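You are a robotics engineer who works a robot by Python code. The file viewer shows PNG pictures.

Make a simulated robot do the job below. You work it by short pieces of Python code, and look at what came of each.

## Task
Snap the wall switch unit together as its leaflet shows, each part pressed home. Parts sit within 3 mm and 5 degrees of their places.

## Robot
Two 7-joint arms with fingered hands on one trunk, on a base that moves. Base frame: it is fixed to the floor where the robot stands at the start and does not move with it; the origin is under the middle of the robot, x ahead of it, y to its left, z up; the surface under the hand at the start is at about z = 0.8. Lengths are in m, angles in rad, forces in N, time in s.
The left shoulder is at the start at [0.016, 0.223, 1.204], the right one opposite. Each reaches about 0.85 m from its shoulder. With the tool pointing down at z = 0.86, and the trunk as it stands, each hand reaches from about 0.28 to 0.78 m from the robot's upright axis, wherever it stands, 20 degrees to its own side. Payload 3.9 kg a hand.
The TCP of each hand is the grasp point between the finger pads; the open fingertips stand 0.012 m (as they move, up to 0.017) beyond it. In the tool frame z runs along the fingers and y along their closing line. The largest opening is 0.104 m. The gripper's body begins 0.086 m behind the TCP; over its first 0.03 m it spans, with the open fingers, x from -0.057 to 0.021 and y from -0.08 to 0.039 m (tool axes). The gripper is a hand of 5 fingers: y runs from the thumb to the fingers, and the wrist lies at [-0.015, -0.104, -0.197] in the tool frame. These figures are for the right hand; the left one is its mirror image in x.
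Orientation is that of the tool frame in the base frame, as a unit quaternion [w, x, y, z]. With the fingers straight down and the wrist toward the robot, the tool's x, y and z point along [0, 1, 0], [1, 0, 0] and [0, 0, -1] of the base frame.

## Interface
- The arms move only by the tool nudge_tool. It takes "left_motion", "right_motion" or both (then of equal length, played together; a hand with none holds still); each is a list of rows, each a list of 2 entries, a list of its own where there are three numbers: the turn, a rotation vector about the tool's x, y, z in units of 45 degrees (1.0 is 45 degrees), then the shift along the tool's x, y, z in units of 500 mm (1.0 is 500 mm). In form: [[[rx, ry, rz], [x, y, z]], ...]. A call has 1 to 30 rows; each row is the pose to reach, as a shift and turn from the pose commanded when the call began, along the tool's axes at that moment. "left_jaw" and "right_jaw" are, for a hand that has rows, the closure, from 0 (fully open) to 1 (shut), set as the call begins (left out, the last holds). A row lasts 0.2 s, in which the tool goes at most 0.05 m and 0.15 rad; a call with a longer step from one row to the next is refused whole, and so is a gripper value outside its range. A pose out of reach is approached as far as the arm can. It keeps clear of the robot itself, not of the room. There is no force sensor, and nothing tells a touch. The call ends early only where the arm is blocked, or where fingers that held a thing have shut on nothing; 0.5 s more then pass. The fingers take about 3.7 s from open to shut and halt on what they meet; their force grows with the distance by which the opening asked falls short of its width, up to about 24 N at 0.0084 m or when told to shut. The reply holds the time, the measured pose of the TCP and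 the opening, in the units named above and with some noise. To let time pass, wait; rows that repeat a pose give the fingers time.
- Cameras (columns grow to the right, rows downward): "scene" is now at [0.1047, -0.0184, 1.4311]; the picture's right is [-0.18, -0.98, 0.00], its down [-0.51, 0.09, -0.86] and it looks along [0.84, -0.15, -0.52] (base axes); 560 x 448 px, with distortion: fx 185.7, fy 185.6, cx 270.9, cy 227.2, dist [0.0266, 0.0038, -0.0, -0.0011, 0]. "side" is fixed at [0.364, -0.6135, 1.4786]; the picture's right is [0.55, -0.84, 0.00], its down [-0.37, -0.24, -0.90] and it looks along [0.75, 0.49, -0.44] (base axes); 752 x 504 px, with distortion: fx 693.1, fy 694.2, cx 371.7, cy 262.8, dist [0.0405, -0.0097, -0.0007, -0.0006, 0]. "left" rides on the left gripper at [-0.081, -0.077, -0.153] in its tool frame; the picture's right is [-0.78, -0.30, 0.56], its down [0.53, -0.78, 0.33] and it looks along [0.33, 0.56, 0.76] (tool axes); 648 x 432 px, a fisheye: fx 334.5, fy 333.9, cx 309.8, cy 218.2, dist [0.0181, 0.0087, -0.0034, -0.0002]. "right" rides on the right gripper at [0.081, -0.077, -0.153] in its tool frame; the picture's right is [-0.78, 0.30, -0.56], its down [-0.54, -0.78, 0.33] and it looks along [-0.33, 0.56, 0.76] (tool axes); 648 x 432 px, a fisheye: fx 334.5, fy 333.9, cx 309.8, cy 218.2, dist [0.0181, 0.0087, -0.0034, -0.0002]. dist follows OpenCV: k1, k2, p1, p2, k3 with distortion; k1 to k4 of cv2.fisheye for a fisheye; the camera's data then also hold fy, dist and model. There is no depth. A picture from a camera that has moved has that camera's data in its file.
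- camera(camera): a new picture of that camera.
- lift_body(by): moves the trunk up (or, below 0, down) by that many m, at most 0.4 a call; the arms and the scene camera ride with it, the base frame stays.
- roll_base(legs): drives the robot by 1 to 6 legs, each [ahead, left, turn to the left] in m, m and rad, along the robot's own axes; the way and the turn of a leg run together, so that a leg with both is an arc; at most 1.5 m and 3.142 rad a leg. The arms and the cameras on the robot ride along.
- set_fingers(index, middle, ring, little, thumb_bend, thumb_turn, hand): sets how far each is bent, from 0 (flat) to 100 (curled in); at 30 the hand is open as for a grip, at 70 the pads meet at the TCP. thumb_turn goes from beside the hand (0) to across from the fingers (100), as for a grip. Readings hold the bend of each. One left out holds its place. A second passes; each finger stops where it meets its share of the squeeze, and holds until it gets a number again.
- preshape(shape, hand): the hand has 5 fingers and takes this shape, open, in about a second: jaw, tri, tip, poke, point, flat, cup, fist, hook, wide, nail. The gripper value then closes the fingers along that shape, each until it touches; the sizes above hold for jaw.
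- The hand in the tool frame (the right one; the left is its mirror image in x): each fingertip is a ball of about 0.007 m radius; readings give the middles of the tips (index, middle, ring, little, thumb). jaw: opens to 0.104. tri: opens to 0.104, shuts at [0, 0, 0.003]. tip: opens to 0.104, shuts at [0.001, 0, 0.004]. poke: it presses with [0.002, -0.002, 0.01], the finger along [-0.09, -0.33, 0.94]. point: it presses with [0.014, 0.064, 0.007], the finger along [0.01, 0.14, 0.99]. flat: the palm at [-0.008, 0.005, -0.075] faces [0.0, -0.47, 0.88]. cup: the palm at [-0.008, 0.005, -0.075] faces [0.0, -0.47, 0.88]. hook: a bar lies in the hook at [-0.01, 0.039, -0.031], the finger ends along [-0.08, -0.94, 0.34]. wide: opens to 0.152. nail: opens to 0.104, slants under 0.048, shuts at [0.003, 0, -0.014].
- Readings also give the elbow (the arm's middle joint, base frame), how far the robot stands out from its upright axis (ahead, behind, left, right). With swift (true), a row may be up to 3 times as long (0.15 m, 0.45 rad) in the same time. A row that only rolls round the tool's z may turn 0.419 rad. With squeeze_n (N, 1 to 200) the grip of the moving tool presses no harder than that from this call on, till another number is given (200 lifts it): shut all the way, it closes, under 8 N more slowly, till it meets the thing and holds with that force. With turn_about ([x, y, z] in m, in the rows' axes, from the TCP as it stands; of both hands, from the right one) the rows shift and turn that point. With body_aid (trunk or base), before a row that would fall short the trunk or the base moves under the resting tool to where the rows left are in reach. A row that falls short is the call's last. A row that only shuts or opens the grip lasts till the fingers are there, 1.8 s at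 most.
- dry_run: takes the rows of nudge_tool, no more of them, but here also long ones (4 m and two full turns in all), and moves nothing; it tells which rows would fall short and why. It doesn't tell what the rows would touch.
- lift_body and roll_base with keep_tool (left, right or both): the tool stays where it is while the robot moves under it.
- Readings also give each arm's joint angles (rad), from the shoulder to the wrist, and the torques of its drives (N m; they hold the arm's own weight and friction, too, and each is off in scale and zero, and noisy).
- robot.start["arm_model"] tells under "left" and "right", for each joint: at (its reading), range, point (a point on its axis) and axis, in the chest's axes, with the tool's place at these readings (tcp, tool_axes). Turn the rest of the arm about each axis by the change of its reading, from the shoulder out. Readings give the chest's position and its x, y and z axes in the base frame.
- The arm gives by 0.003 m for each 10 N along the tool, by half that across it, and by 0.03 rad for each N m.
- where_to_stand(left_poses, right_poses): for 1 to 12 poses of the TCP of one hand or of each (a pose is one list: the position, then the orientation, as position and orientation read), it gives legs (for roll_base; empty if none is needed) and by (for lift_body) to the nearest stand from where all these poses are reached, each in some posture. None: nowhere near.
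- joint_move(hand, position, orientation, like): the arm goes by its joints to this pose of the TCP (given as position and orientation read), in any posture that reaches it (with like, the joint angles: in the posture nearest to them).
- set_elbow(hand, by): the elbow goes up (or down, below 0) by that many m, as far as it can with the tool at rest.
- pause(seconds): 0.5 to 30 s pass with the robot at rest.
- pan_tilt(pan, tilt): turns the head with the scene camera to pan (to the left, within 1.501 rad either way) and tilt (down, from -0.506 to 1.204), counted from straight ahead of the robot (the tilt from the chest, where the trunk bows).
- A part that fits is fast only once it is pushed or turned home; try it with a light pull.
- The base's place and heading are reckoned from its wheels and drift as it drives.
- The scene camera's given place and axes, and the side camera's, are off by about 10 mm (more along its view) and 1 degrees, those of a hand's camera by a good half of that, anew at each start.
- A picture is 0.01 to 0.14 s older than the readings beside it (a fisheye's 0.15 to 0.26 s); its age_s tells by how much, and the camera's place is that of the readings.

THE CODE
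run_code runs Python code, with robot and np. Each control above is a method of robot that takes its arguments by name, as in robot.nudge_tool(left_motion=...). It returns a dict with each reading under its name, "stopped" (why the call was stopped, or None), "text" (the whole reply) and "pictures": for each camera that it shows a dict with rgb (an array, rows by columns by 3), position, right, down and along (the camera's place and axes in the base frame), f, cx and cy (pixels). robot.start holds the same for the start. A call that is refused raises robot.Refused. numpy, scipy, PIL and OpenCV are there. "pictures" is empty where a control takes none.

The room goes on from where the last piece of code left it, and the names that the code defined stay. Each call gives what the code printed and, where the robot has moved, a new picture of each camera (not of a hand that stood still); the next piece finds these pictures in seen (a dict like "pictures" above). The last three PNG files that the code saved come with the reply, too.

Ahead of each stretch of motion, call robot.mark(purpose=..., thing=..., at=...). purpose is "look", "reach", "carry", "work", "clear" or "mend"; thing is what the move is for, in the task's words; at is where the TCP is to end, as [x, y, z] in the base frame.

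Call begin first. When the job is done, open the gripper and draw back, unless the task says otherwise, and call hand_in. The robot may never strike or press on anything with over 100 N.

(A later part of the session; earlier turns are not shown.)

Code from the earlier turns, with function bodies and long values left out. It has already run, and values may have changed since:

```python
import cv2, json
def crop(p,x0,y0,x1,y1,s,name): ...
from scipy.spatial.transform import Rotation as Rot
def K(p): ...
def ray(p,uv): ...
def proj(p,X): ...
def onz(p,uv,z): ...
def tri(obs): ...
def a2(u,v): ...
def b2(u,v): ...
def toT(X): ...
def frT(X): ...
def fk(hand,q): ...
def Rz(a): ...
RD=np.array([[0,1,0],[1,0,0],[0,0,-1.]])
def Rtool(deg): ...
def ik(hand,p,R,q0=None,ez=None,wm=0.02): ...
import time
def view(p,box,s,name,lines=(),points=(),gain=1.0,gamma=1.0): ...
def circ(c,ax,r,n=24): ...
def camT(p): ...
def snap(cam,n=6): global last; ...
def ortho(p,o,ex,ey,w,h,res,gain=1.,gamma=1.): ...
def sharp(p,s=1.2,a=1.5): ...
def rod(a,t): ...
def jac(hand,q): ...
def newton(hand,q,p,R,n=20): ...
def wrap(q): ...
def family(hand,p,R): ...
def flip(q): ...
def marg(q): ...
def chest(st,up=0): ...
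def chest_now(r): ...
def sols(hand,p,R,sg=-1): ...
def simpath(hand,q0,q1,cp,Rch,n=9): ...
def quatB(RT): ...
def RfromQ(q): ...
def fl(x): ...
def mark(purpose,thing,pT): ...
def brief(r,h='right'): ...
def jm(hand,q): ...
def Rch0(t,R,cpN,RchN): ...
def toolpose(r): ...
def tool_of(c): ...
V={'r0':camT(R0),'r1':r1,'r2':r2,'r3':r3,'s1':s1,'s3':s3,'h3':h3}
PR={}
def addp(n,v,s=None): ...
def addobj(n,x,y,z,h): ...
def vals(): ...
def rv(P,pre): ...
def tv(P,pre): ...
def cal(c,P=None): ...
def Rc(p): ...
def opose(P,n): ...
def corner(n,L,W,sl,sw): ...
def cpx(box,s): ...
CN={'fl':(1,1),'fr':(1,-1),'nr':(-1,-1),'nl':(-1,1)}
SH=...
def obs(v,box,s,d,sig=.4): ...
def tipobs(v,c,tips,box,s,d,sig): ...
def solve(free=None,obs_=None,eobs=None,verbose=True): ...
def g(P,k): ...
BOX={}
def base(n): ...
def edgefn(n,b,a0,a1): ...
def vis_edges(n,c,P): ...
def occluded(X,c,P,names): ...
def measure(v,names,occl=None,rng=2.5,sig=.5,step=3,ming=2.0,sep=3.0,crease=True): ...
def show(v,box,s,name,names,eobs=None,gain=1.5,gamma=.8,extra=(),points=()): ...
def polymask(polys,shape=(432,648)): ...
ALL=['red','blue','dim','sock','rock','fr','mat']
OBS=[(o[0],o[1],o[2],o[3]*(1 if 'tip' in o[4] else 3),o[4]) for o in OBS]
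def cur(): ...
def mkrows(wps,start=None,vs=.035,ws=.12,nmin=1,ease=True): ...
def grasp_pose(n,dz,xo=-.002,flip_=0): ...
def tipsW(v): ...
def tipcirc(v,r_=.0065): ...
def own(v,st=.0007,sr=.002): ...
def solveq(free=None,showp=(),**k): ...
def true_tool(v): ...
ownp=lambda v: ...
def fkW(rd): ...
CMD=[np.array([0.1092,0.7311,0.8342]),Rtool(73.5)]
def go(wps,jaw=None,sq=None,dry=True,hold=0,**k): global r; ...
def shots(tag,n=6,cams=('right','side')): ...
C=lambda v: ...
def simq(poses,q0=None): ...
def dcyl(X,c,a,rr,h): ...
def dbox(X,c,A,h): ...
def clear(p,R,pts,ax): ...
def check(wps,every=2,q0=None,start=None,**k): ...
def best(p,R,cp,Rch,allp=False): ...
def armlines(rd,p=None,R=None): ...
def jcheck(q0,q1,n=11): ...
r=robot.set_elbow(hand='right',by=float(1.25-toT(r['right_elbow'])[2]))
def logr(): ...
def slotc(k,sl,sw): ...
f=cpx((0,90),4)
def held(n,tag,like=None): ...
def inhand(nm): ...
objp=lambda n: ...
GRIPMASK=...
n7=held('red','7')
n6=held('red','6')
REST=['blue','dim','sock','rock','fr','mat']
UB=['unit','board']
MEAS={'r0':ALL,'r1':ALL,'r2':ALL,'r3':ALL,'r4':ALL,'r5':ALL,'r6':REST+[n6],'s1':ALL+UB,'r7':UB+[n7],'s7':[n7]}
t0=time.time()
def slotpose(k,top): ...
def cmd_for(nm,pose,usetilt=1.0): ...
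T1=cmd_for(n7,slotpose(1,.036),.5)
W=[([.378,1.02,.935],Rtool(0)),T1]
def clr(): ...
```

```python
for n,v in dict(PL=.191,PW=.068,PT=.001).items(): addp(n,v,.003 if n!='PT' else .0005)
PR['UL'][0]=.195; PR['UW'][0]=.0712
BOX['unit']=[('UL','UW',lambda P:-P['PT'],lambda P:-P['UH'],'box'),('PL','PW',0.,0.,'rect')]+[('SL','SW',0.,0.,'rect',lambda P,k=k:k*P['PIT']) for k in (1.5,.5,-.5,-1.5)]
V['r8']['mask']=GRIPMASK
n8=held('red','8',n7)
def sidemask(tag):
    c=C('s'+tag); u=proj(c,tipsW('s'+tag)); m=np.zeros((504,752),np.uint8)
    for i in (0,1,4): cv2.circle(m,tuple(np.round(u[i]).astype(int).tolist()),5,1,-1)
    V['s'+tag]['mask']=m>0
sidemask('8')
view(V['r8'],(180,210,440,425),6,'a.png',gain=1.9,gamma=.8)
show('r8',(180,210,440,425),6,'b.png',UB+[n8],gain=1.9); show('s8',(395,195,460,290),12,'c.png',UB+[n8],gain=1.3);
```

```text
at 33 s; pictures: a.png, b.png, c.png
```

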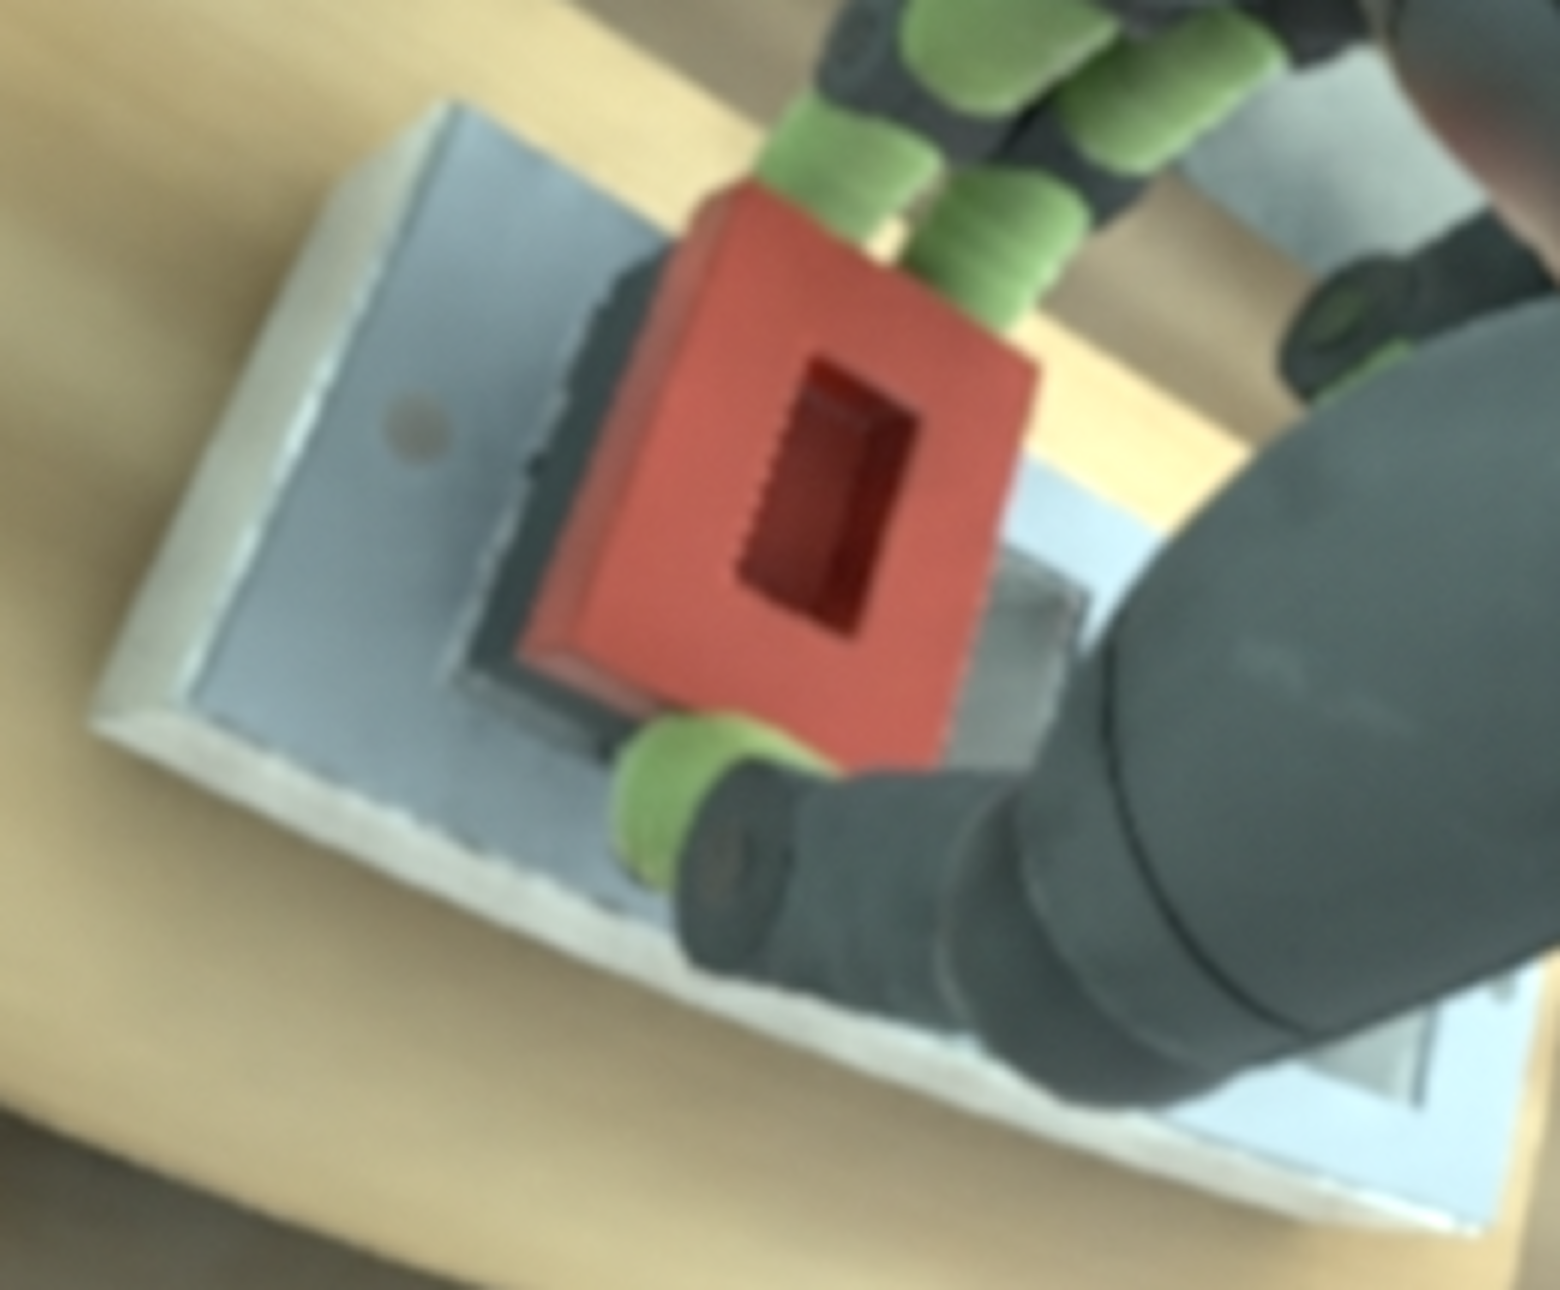

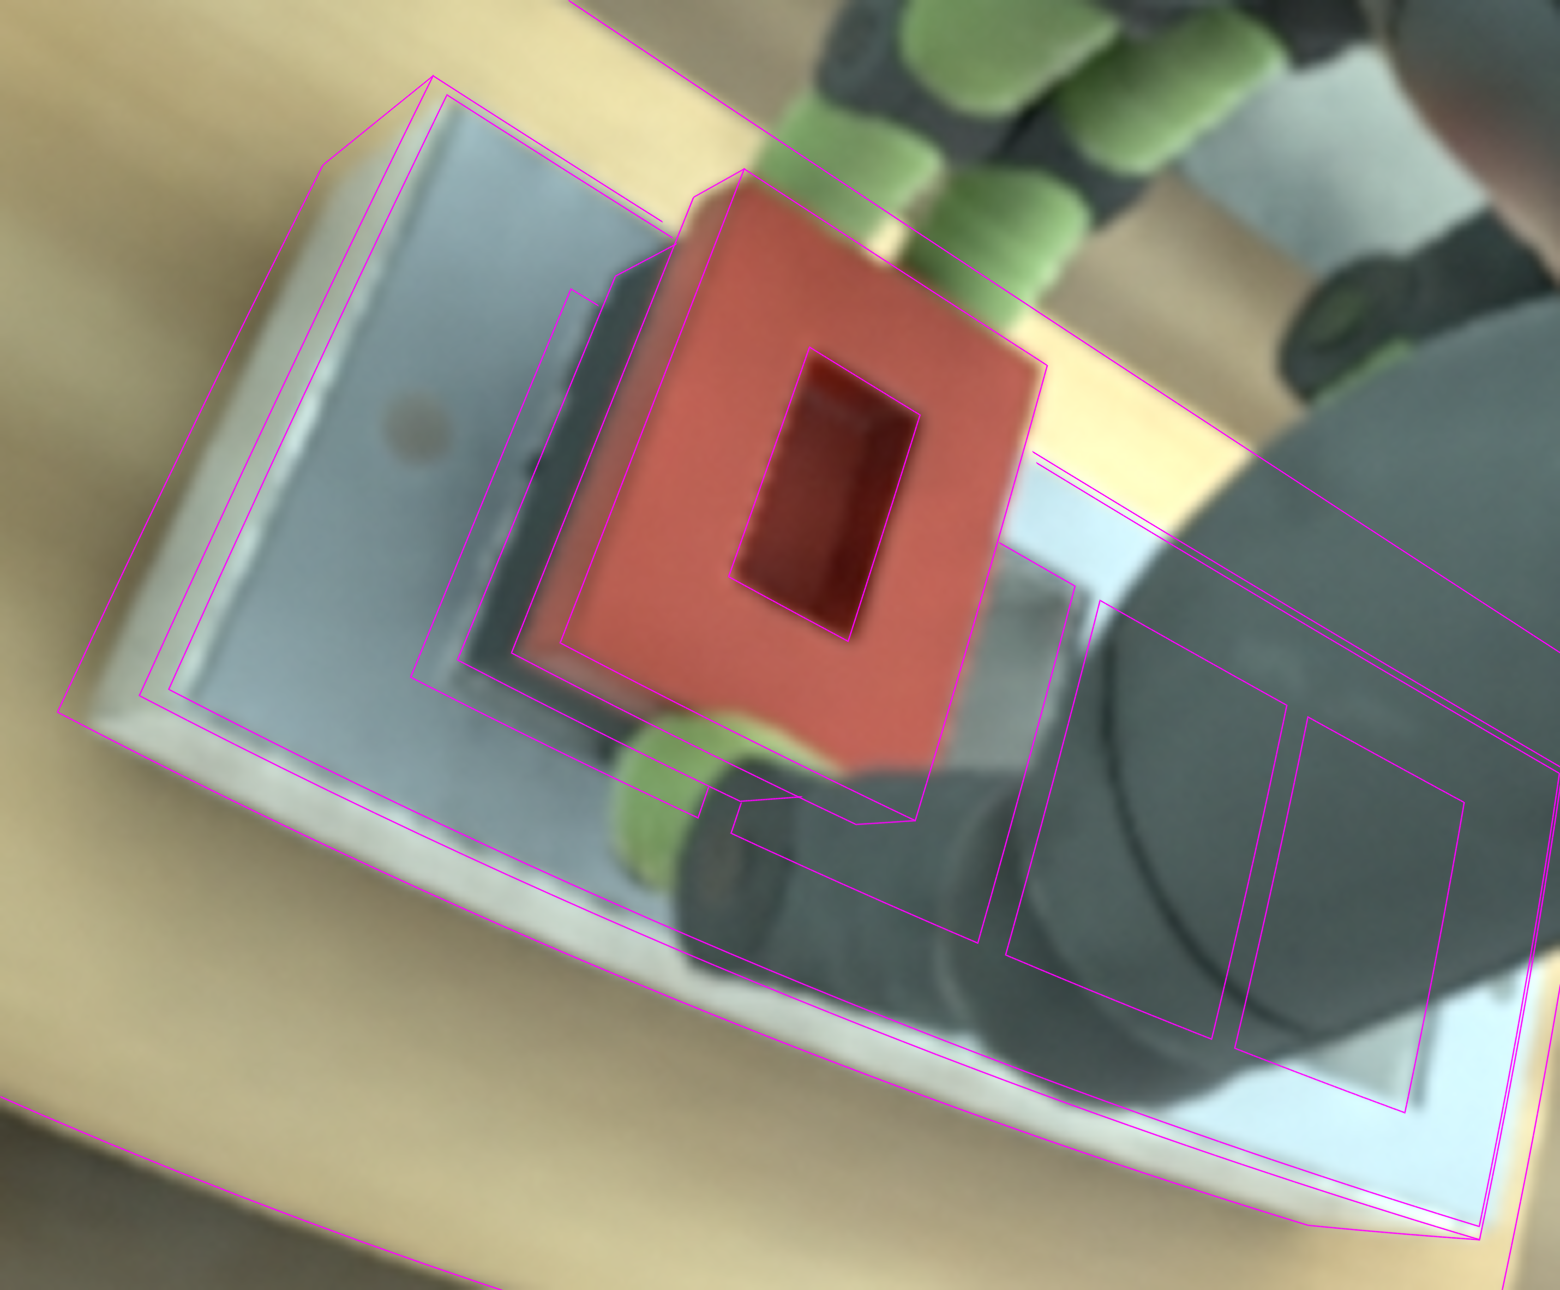

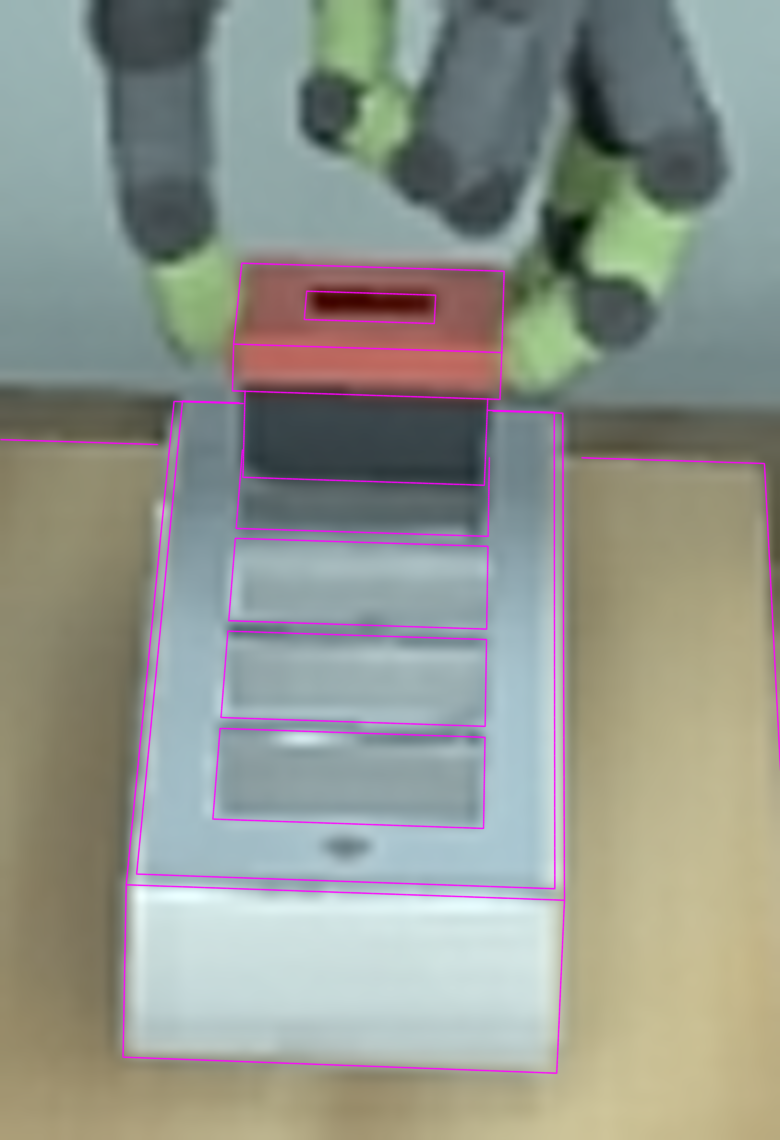

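```python
addp('SCR',.086,.01); SH['pl']=('unit','PL','PW')
def screw(s):
    def f(P):
        p,R=opose(P,'unit'); return p+R@[s*P['SCR'],0,0]
    return f
OBS=[o for o in OBS if not (o[4].startswith('unit_'))]
OBS+=[('r7',screw(-1),cpx((0,90),4)(826,956),.3,'screw'),('r8',screw(1),cpx((180,210),6)(418,430),.3,'screw'),('s8',screw(-1),cpx((395,195),12)(346,847),.3,'screw'),('r5',screw(-1),cpx((420,80),8)(720,650),.4,'screw')]
obs('r8',(180,210),6,dict(pl_fr=(455,102),pl_fl=(190,707)),.7)
obs('r8',(0,0),1,dict(board_fr=(199,160),board_fl=(88,345)),1.5)
f=cpx((180,210),6)
for k,c,uv in [(1,'fl',(448,688)),(2,'nr',(1092,592)),(4,'nl',(1423,1109))]: OBS.append(('r8',slotc(k,*CN[c]),f(*uv),.7,'slot'))
for i in range(3): PR[f'or8_t{i}'][2]=.0015
solveq(ownp('r8')+['SCR'],showp=('or8','SCR'),eobs=[])
n8=held('red','8',n7)
for rng in (4,2):
    E=measure('r8',[n8],rng=rng)+measure('s8',[n8],rng=2); solve(objp(n8),[],E,verbose=False)
MEAS.update({'r8':UB+[n8],'s8':[n8]})
for it in range(2):
    EOBS=sum([measure(v,n,rng=(3 if v=='r8' else 2) if it==0 else 1.5) for v,n in MEAS.items()],[])
    solveq(showp=('he_','sd_','unit','board','red','U','S','P','M','B','R','or8','or7') if it else ())
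def rel(nm,k):
    q,Q=opose(vals(),nm); p,R=slotpose(k,0); H=vals()['RH' if nm.startswith('red') else 'MH']
    print(nm,'top rel',((q-p)*1000).round(2),'bottom rel',((q+Q@[0,0,-H]-p)*1000).round(2),'ypr',Rot.from_matrix(R.T@Q).as_euler('ZYX',degrees=True).round(2),'inhand',(inhand(nm)[0]*1000).round(2))
rel(n8,1); print(inhand(n7)[0],inhand(n6)[0])
show('r8',(180,210,440,425),6,'b.png',UB+[n8],gain=1.9); show('s8',(395,195,460,290),12,'c.png',UB+[n8],gain=1.3);
```

```text
rms {'h3': 0.42, 'r0': 0.66, 'r1': 0.47, 'r2': 0.7, 'r3': 0.71, 'r4': 0.48, 'r5': 1.19, 'r7': 0.31, 'r8': 0.96, 's1': 0.38, 's3': 0.33, 's4': 0.27, 's8': 0.5}
or8_t0=0.1 or8_r0=0.12° or8_t1=2.4 or8_r1=-0.02° or8_t2=-0.4 or8_r2=-0.15° SCR=86.3
rms {'h3': 0.42, 'r0': 0.64, 'r0_e': 0.26, 'r1': 0.48, 'r1_e': 0.33, 'r2': 0.7, 'r2_e': 0.2, 'r3': 0.72, 'r3_e': 0.26, 'r4': 0.68, 'r4_e': 0.24, 'r5': 0.28, 'r5_e': 0.24, 'r6_e': 0.24, 'r7': 0.33, 'r7_e': 0.4, 'r8': 0.93, 'r8_e': 0.5, 's1': 0.35, 's1_e': 0.33, 's3': 0.34, 's4': 0.21, 's7_e': 0.46, 's8': 0.39, 's8_e': 0.45}

rms {'h3': 0.42, 'r0': 0.65, 'r0_e': 0.26, 'r1': 0.47, 'r1_e': 0.27, 'r2': 0.71, 'r2_e': 0.2, 'r3': 0.72, 'r3_e': 0.25, 'r4': 0.64, 'r4_e': 0.23, 'r5': 0.3, 'r5_e': 0.24, 'r6_e': 0.24, 'r7': 0.34, 'r7_e': 0.36, 'r8': 0.95, 'r8_e': 0.36, 's1': 0.38, 's1_e': 0.28, 's3': 0.34, 's4': 0.21, 's7_e': 0.45, 's8': 0.41, 's8_e': 0.44}
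he_t0=-3.9 he_r0=0.07° sd_t0=-7.3 sd_r0=-0.34° he_t1=-3.4 he_r1=0.15° sd_t1=-3.7 sd_r1=0.30° he_t2=12.1 he_r2=0.48° sd_t2=-6.3 sd_r2=0.54° red_x=108.5 red_y=729.2 red_z=836.5 red_h=73.25° ML=46.7 MW=37.0 BS=20.4 RL=49.6 RW=35.9 RT=8.9 BL=42.5 BW=32.3 RKT=3.3 RH=26.5 MH=27.3 or7_t0=0.1 or7_r0=0.09° or7_t1=-0.2 or7_r1=-0.05° or7_t2=-0.8 or7_r2=0.08° unit_x=357.9 unit_y=1003.0 unit_z=866.4 unit_h=89.46° board_x=357.5 board_y=1003.8 board_z=831.9 board_h=89.42° UL=194.3 UW=70.8 UH=32.9 SL=33.9 SW=44.3 PIT=38.1 BDL=300.3 BDW=149.7 BDH=27.4 red@7_x=385.6 red@7_y=890.3 red@7_z=944.1 red@7_h=-0.58° red@7_p=-0.38° red@7_q=-0.78° red@6_x=108.2 red@6_y=728.1 red@6_z=836.8 red@6_h=73.62° red@6_p=-0.23° red@6_q=0.34° or8_t0=-0.2 or8_r0=-0.05° or8_t1=2.4 or8_r1=-0.10° or8_t2=-1.0 or8_r2=-0.20° PL=192.8 PW=67.7 PT=1.0 red@8_x=358.3 red@8_y=1063.3 red@8_z=901.5 red@8_h=-0.65° red@8_p=0.14° red@8_q=0.26° SCR=86.1
red@8 top rel [-0.09  3.17 35.1 ] bottom rel [-0.15  3.29  8.61] ypr [-0.11  0.14  0.26] inhand [ 0.66 -0.96 -0.34]
[ 0.001  -0.0008 -0.0004] [ 0.0006 -0.0015 -0.0005]
at 33 s; pictures: b.png, c.png
```

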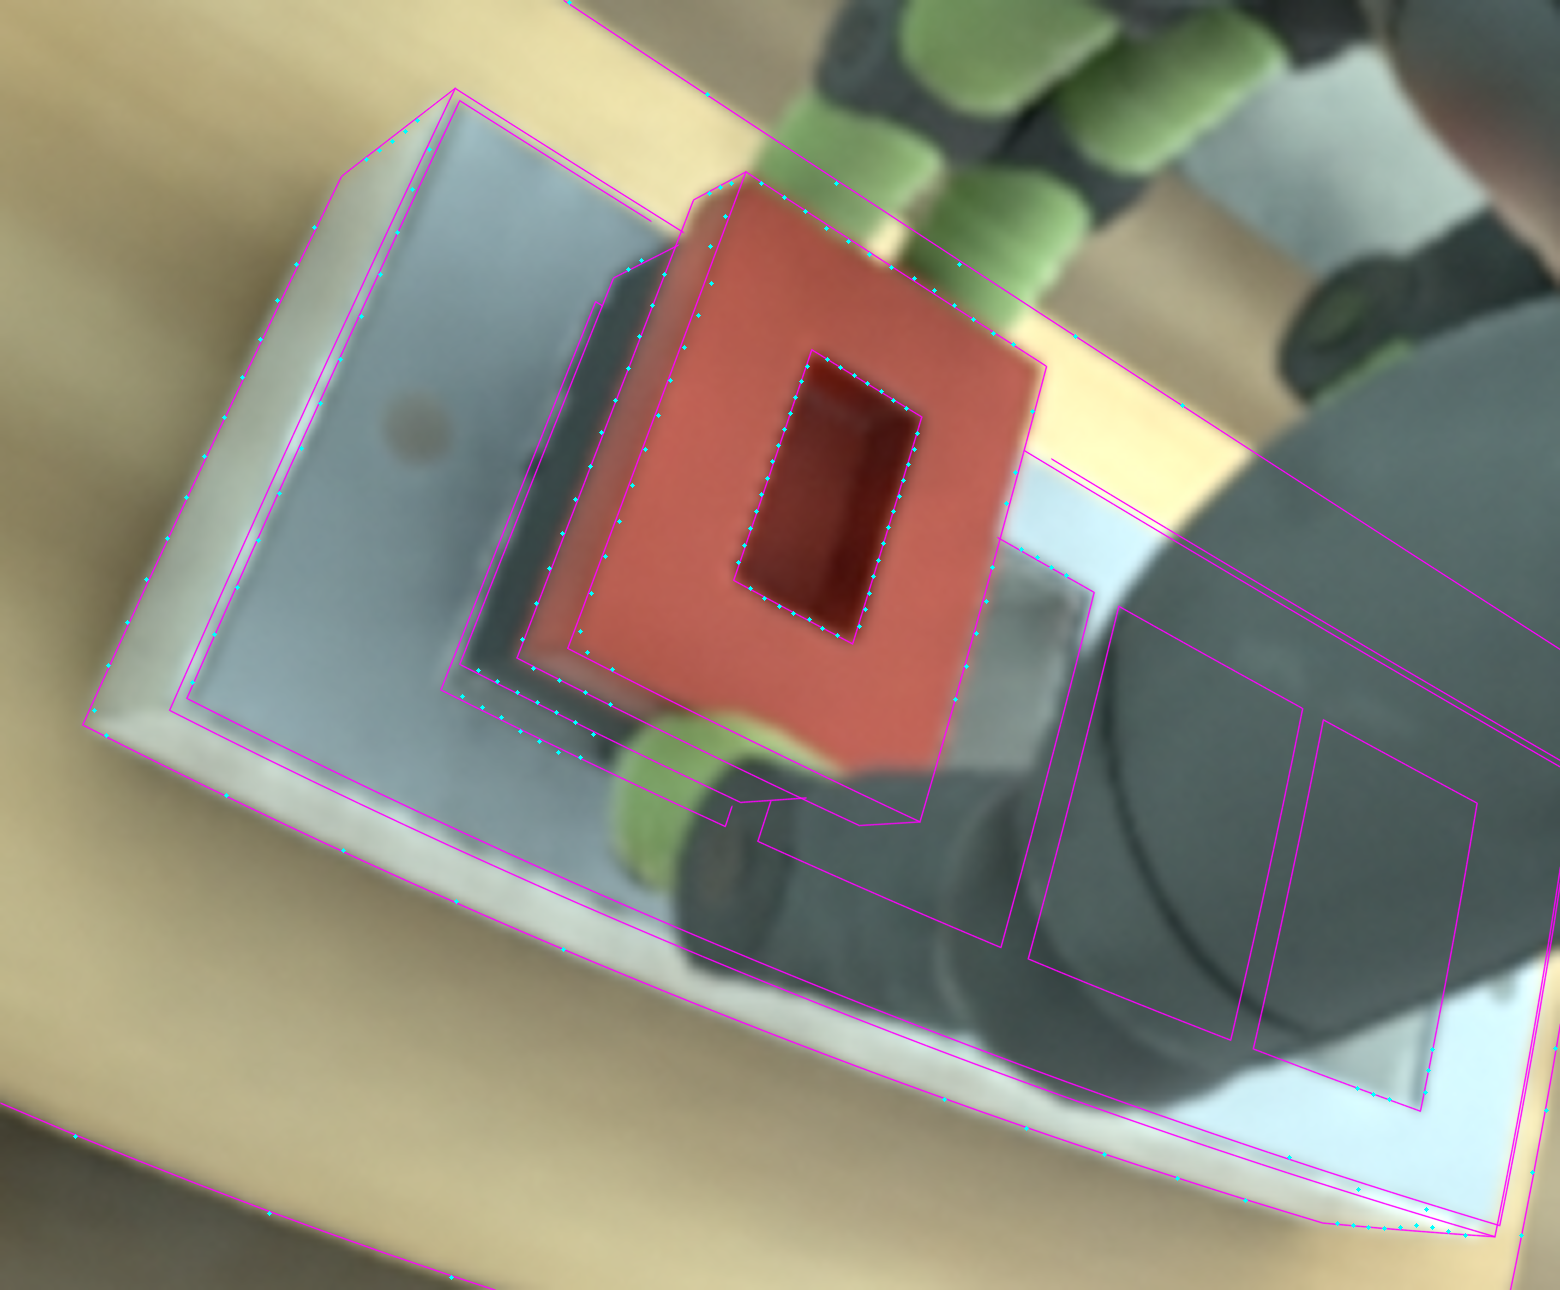

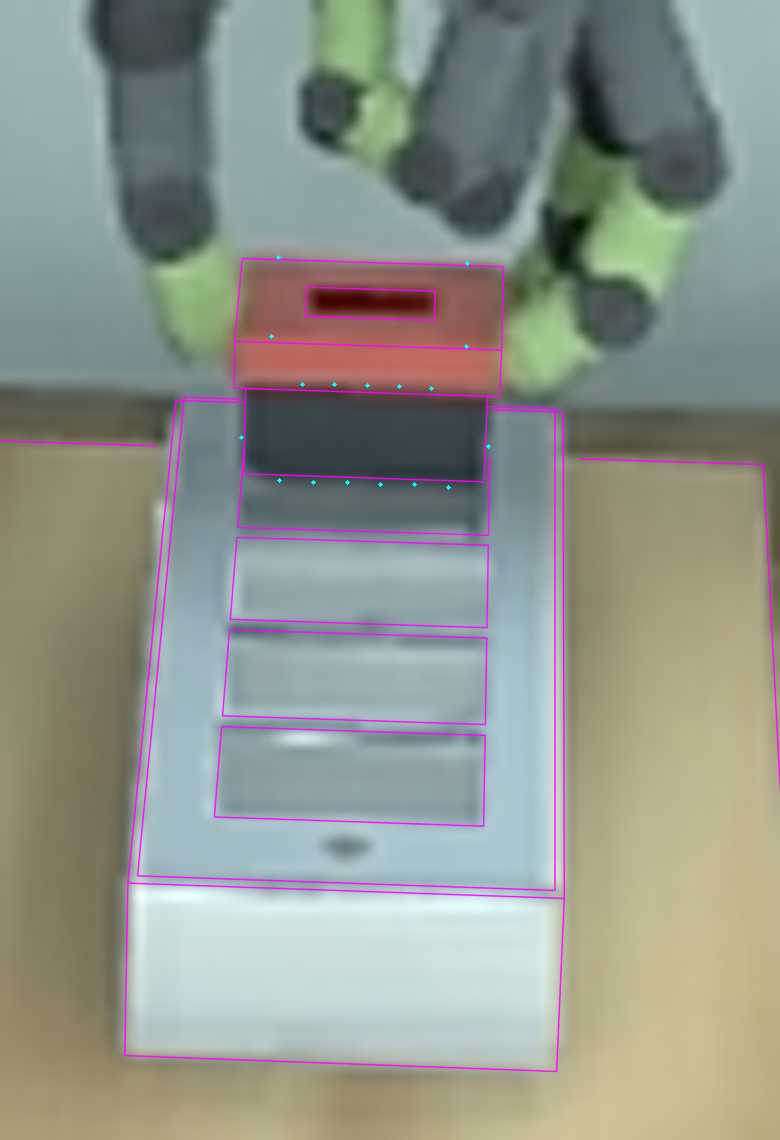

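```python
_measure=measure
def measure(v,names,lin=True,**k):
    c=V[v]; o=c['rgb']
    if lin:
        if 'lin' not in c: c['lin']=(128*(o.astype(np.float32)/128)**2.2)
        c['rgb']=c['lin']; k.setdefault('ming',.8)
    try: return _measure(v,names,**k)
    finally: c['rgb']=o
for it in range(2):
    EOBS=sum([measure(v,n,rng=1.75) for v,n in MEAS.items()],[])
    if it==0: solve(verbose=False)
    else: solveq(showp=('he_','sd_','unit','board','U','S','P','M','B','R','H','F','or8','or7'))
rel(n8,1)
T=cmd_for(n8,slotpose(1,.0295),.5); go([T],nmin=2); shots('9')
def track(n,tag,like,k=None,static=None,mask=None,rngs=(4,2.5,1.5),st=.002):
    v='r'+tag; V[v]['mask']=GRIPMASK if mask is None else mask; sidemask(tag); static=static or UB
    for i in range(3): PR[f'o{v}_t{i}'][2]=st
    if like:
        lv='r'+like.split('@')[1]; d=true_tool(lv)[0]+(V[v]['rd']['cmd'][0]-V[lv]['rd']['cmd'][0])-true_tool(v)[0]
        if np.linalg.norm(d)<.006:
            for i in range(3): PR[f'o{v}_t{i}'][0]+=d[i]
    nm=held(n,tag,like)
    for rng in rngs:
        E=measure(v,static+[nm],rng=rng)+measure('s'+tag,[nm],occl=static+[nm],rng=min(rng,2.5)); det,_=solve(objp(nm)+ownp(v),[],E,verbose=False)
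    print({a:round(float(np.sqrt((e**2).mean())),2) for a,e in det.items()},'true-cmd',((true_tool(v)[0]-V[v]['rd']['cmd'][0])*1000).round(1))
    if k: rel(nm,k)
    show(v,(190,200,420,410),6,'a.png',static+[nm],eobs=E,gain=1.9); u=proj(C('s'+tag),opose(vals(),nm)[0])[0].astype(int)
    show('s'+tag,(u[0]-32,u[1]-22,u[0]+32,u[1]+38),12,'b.png',static+[nm],eobs=E,gain=1.3)
    return nm
n9=track('red','9',n8,1)
view(V['r9'],(230,220,340,360),9,'c.png',gain=2.2,gamma=.7);
```

```text
rms {'h3': 0.43, 'r0': 0.69, 'r0_e': 0.23, 'r1': 0.49, 'r1_e': 0.19, 'r2': 0.74, 'r2_e': 0.21, 'r3': 0.8, 'r3_e': 0.23, 'r4': 0.66, 'r4_e': 0.22, 'r5': 0.22, 'r5_e': 0.26, 'r6_e': 0.21, 'r7': 0.42, 'r7_e': 0.39, 'r8': 0.86, 'r8_e': 0.35, 's1': 0.52, 's1_e': 0.25, 's3': 0.37, 's4': 0.22, 's7_e': 0.4, 's8': 0.47, 's8_e': 0.45}
he_t0=-3.9 he_r0=0.02° sd_t0=-5.9 sd_r0=-0.38° he_t1=-3.4 he_r1=0.18° sd_t1=-4.6 sd_r1=0.23° he_t2=12.1 he_r2=0.42° sd_t2=-5.4 sd_r2=0.53° ML=46.6 MW=36.8 HL=23.3 HW=13.5 BS=21.2 FL=194.6 FW=71.2 FIL=153.5 FIW=49.2 RL=50.5 RW=35.6 FT=9.0 RT=8.4 BL=43.1 BW=32.9 FRT=7.3 RKT=1.7 RH=26.6 MH=27.7 or7_t0=-0.2 or7_r0=0.15° or7_t1=-0.4 or7_r1=-0.07° or7_t2=-1.1 or7_r2=0.07° unit_x=357.6 unit_y=1002.8 unit_z=866.2 unit_h=89.47° board_x=357.2 board_y=1003.6 board_z=831.7 board_h=89.44° UL=193.9 UW=70.4 UH=32.6 SL=34.0 SW=44.5 PIT=38.0 BDL=299.6 BDW=149.1 BDH=27.0 or8_t0=-0.5 or8_r0=-0.00° or8_t1=2.1 or8_r1=-0.12° or8_t2=-1.5 or8_r2=-0.19° PL=192.8 PW=67.6 PT=1.0 SCR=86.1
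red@8 top rel [-0.09  3.27 35.08] bottom rel [0.06 3.36 8.53] ypr [-0.09 -0.34  0.2 ] inhand [ 0.63 -1.08 -0.68]
t 33.8 stop None | right [0.3584 1.0575 0.8961] ypr [0.24 0.75 0.3 ] w 0.041 bend [55.0, 55.0, 100.0, 100.0, 55.0, 100.0] 
  q [1.613, 0.33, -2.082, 0.927, 1.222, -0.998, 1.456] elb [0.121 0.791 1.204] tq [20.01, 3.13, 5.33, -2.33, -0.61, 0.3, 0.23] chest [-0.352   0.8479  1.206 ]
  rows 2 cmd [0.3578 1.0575 0.8969] cam err [ 0.8  0.1 -0.3] read err [ 0.6 -0.  -0.8] deg [0.03 0.27 0.05] 
  tips [[0.0091, 0.0269, 0.0044], [-0.0094, 0.0275, 0.0038], [-0.0001, -0.0301, 0.0033]]
{'r9_e': 0.31, 's9_e': 0.33} true-cmd [1.  2.  0.7]
red@9 top rel [-0.25  0.23 31.82] bottom rel [-0.2   0.26  5.26] ypr [ 0.36 -0.12  0.07] inhand [ 0.46 -0.96 -0.32]
at 34 s; pictures: scene, right, side, a.png, b.png, c.png
```

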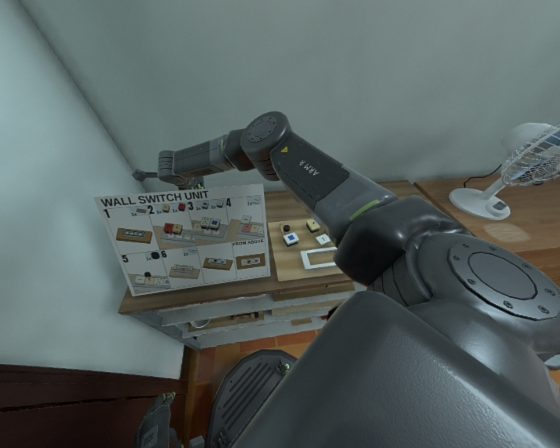

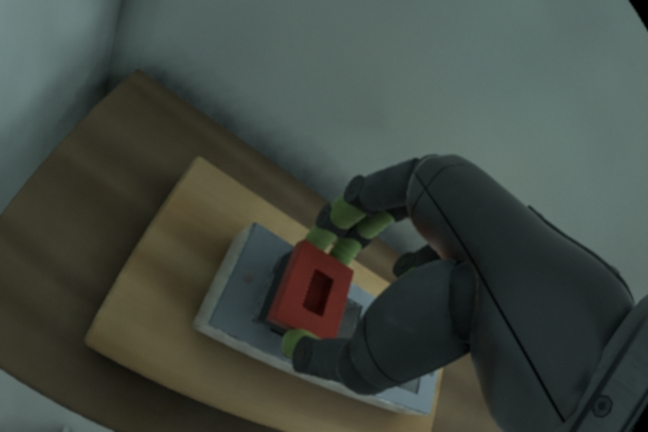

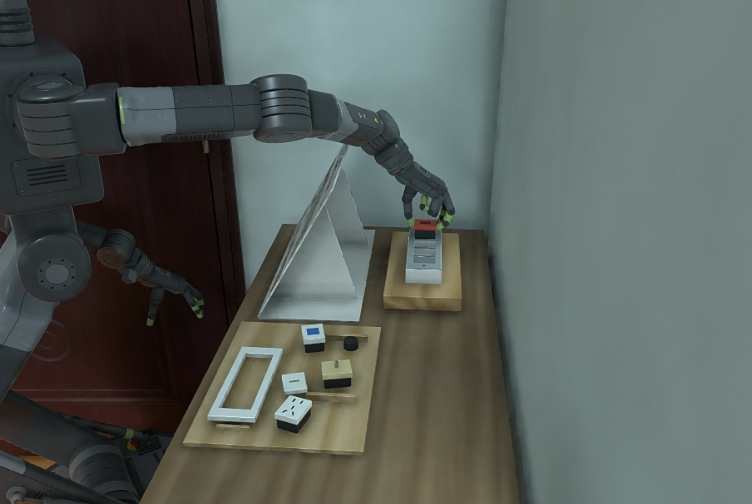

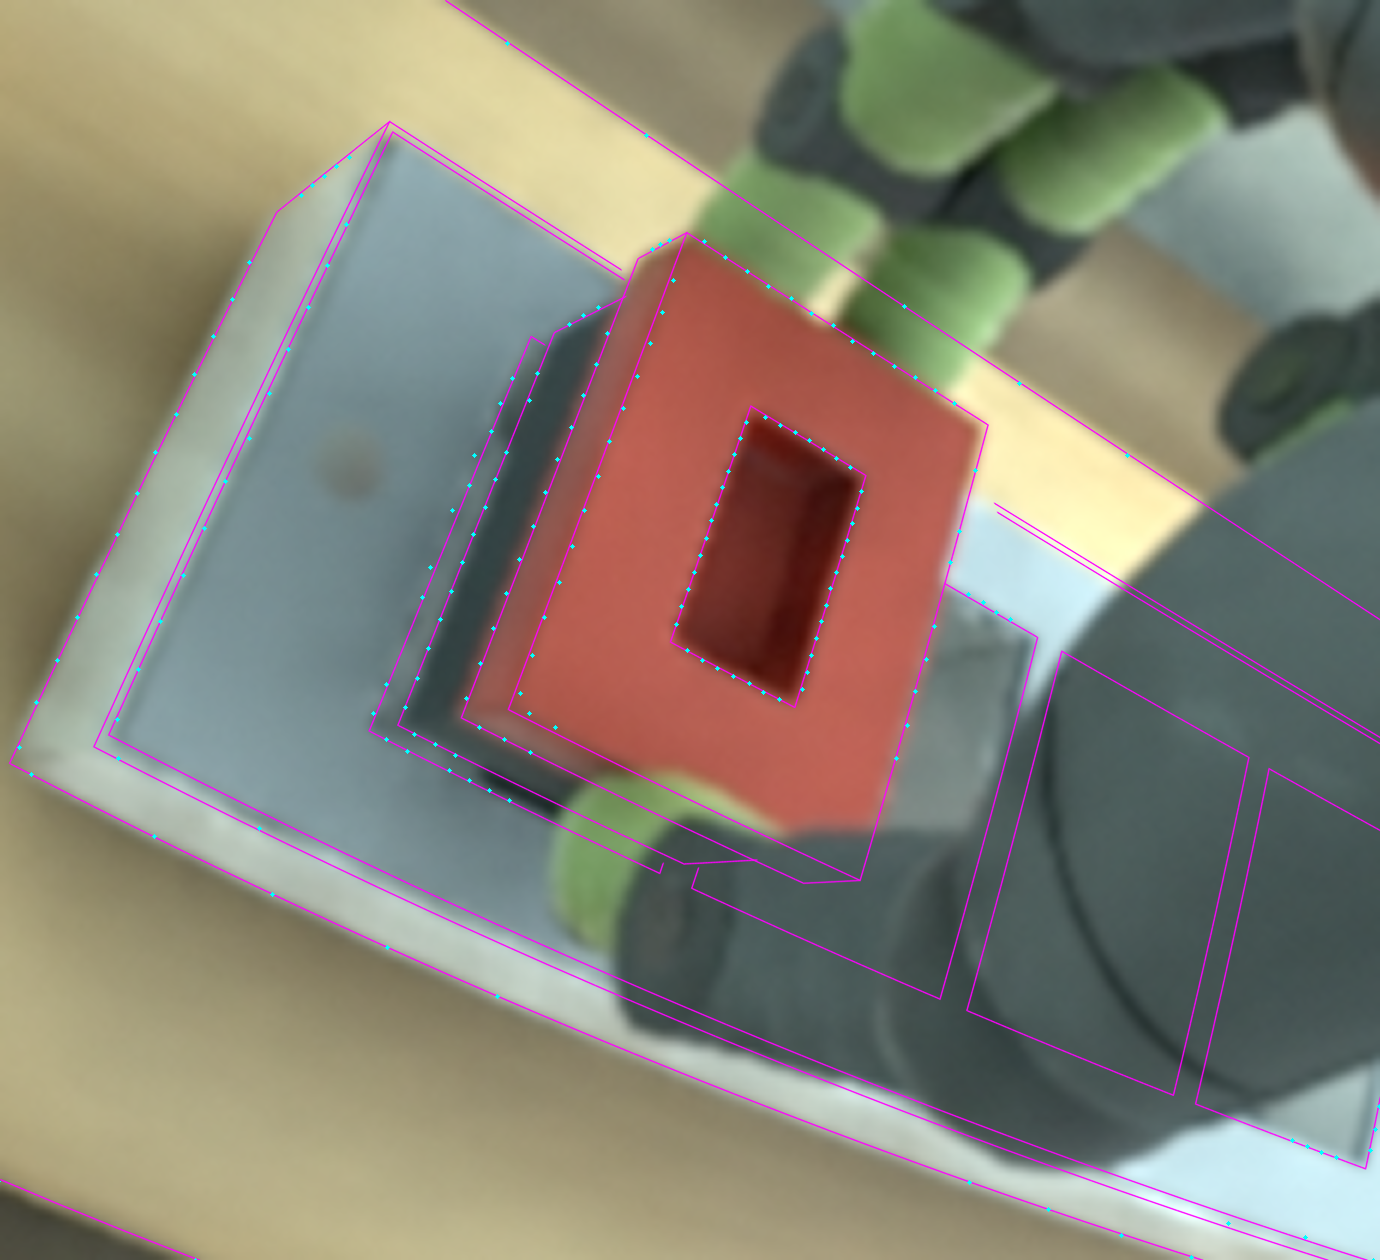

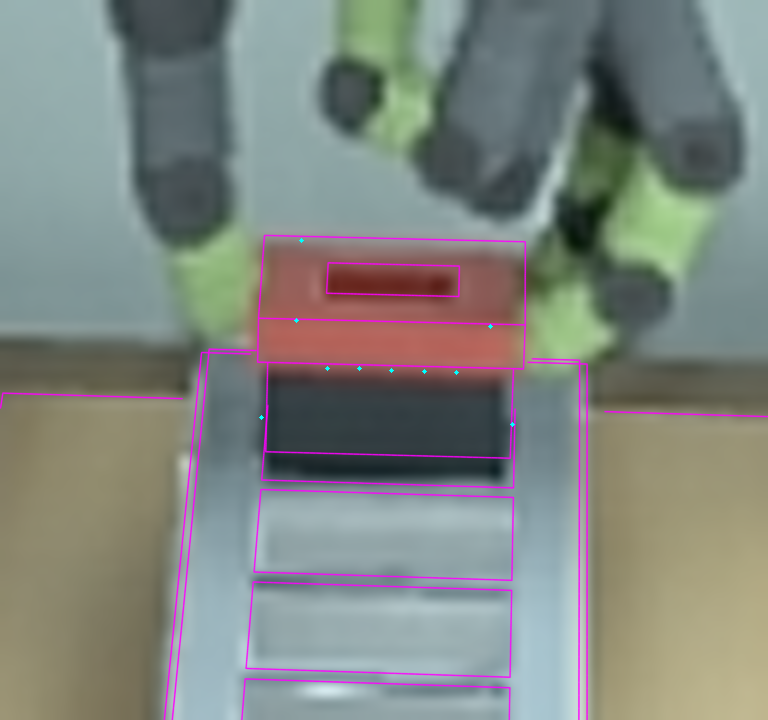

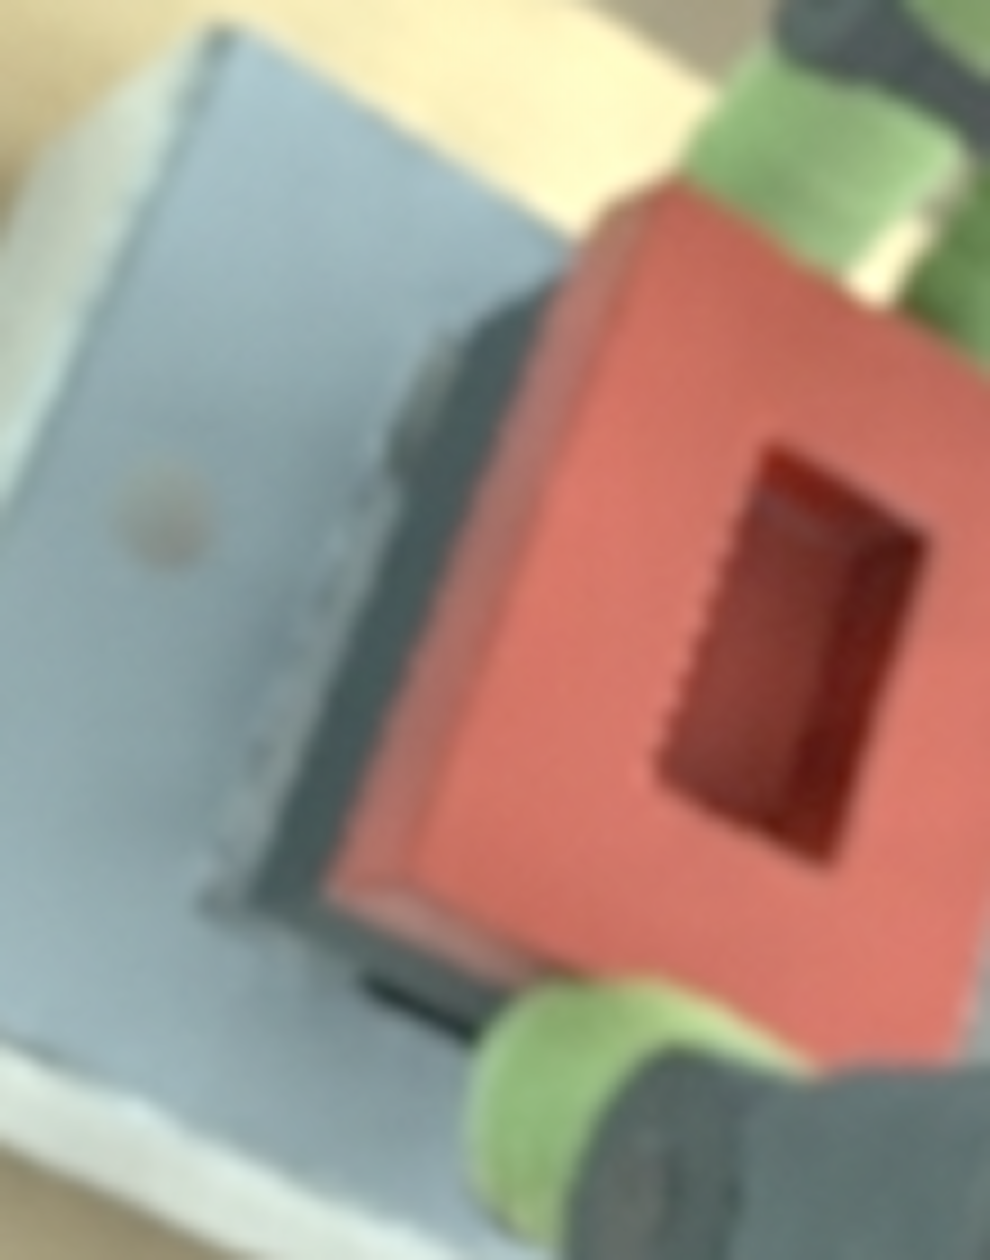

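```python
go([(CMD[0]+[.0002,-.0001,-.009],Rz(np.radians(-.2))@CMD[1])],nmin=4); shots('10')
n10=track('red','10',n9,1); print(clr())
```

```text
t 35.1 stop None | right [0.3594 1.0569 0.8865] ypr [-0.35  0.67  0.17] w 0.0413 bend [55.0, 55.0, 100.0, 100.0, 55.0, 100.0] 
  q [1.588, 0.318, -2.08, 0.899, 1.215, -0.991, 1.463] elb [0.118 0.797 1.195] tq [18.77, 2.53, 5.61, -2.66, -0.41, 0.25, 0.22] chest [-0.3521  0.8481  1.206 ]
  rows 4 cmd [0.358  1.0574 0.8879] cam err [ 1.7 -0.2 -1.6] read err [ 1.4 -0.5 -1.4] deg [-0.01  0.24 -0.26] 
  tips [[0.0091, 0.0269, 0.0044], [-0.0094, 0.0275, 0.0038], [-0.0001, -0.0301, 0.0033]]
{'s10_e': 0.24, 'r10_e': 0.32} true-cmd [ 0.8  1.4 -2.4]
red@10 top rel [-0.47 -0.16 20.46] bottom rel [-0.81  0.54 -6.08] ypr [0.02 0.73 1.52] inhand [ 0.77 -1.12 -1.1 ]
(np.float64(0.015), 'fore')
at 35 s; pictures: scene, right, side, a.png, b.png
```

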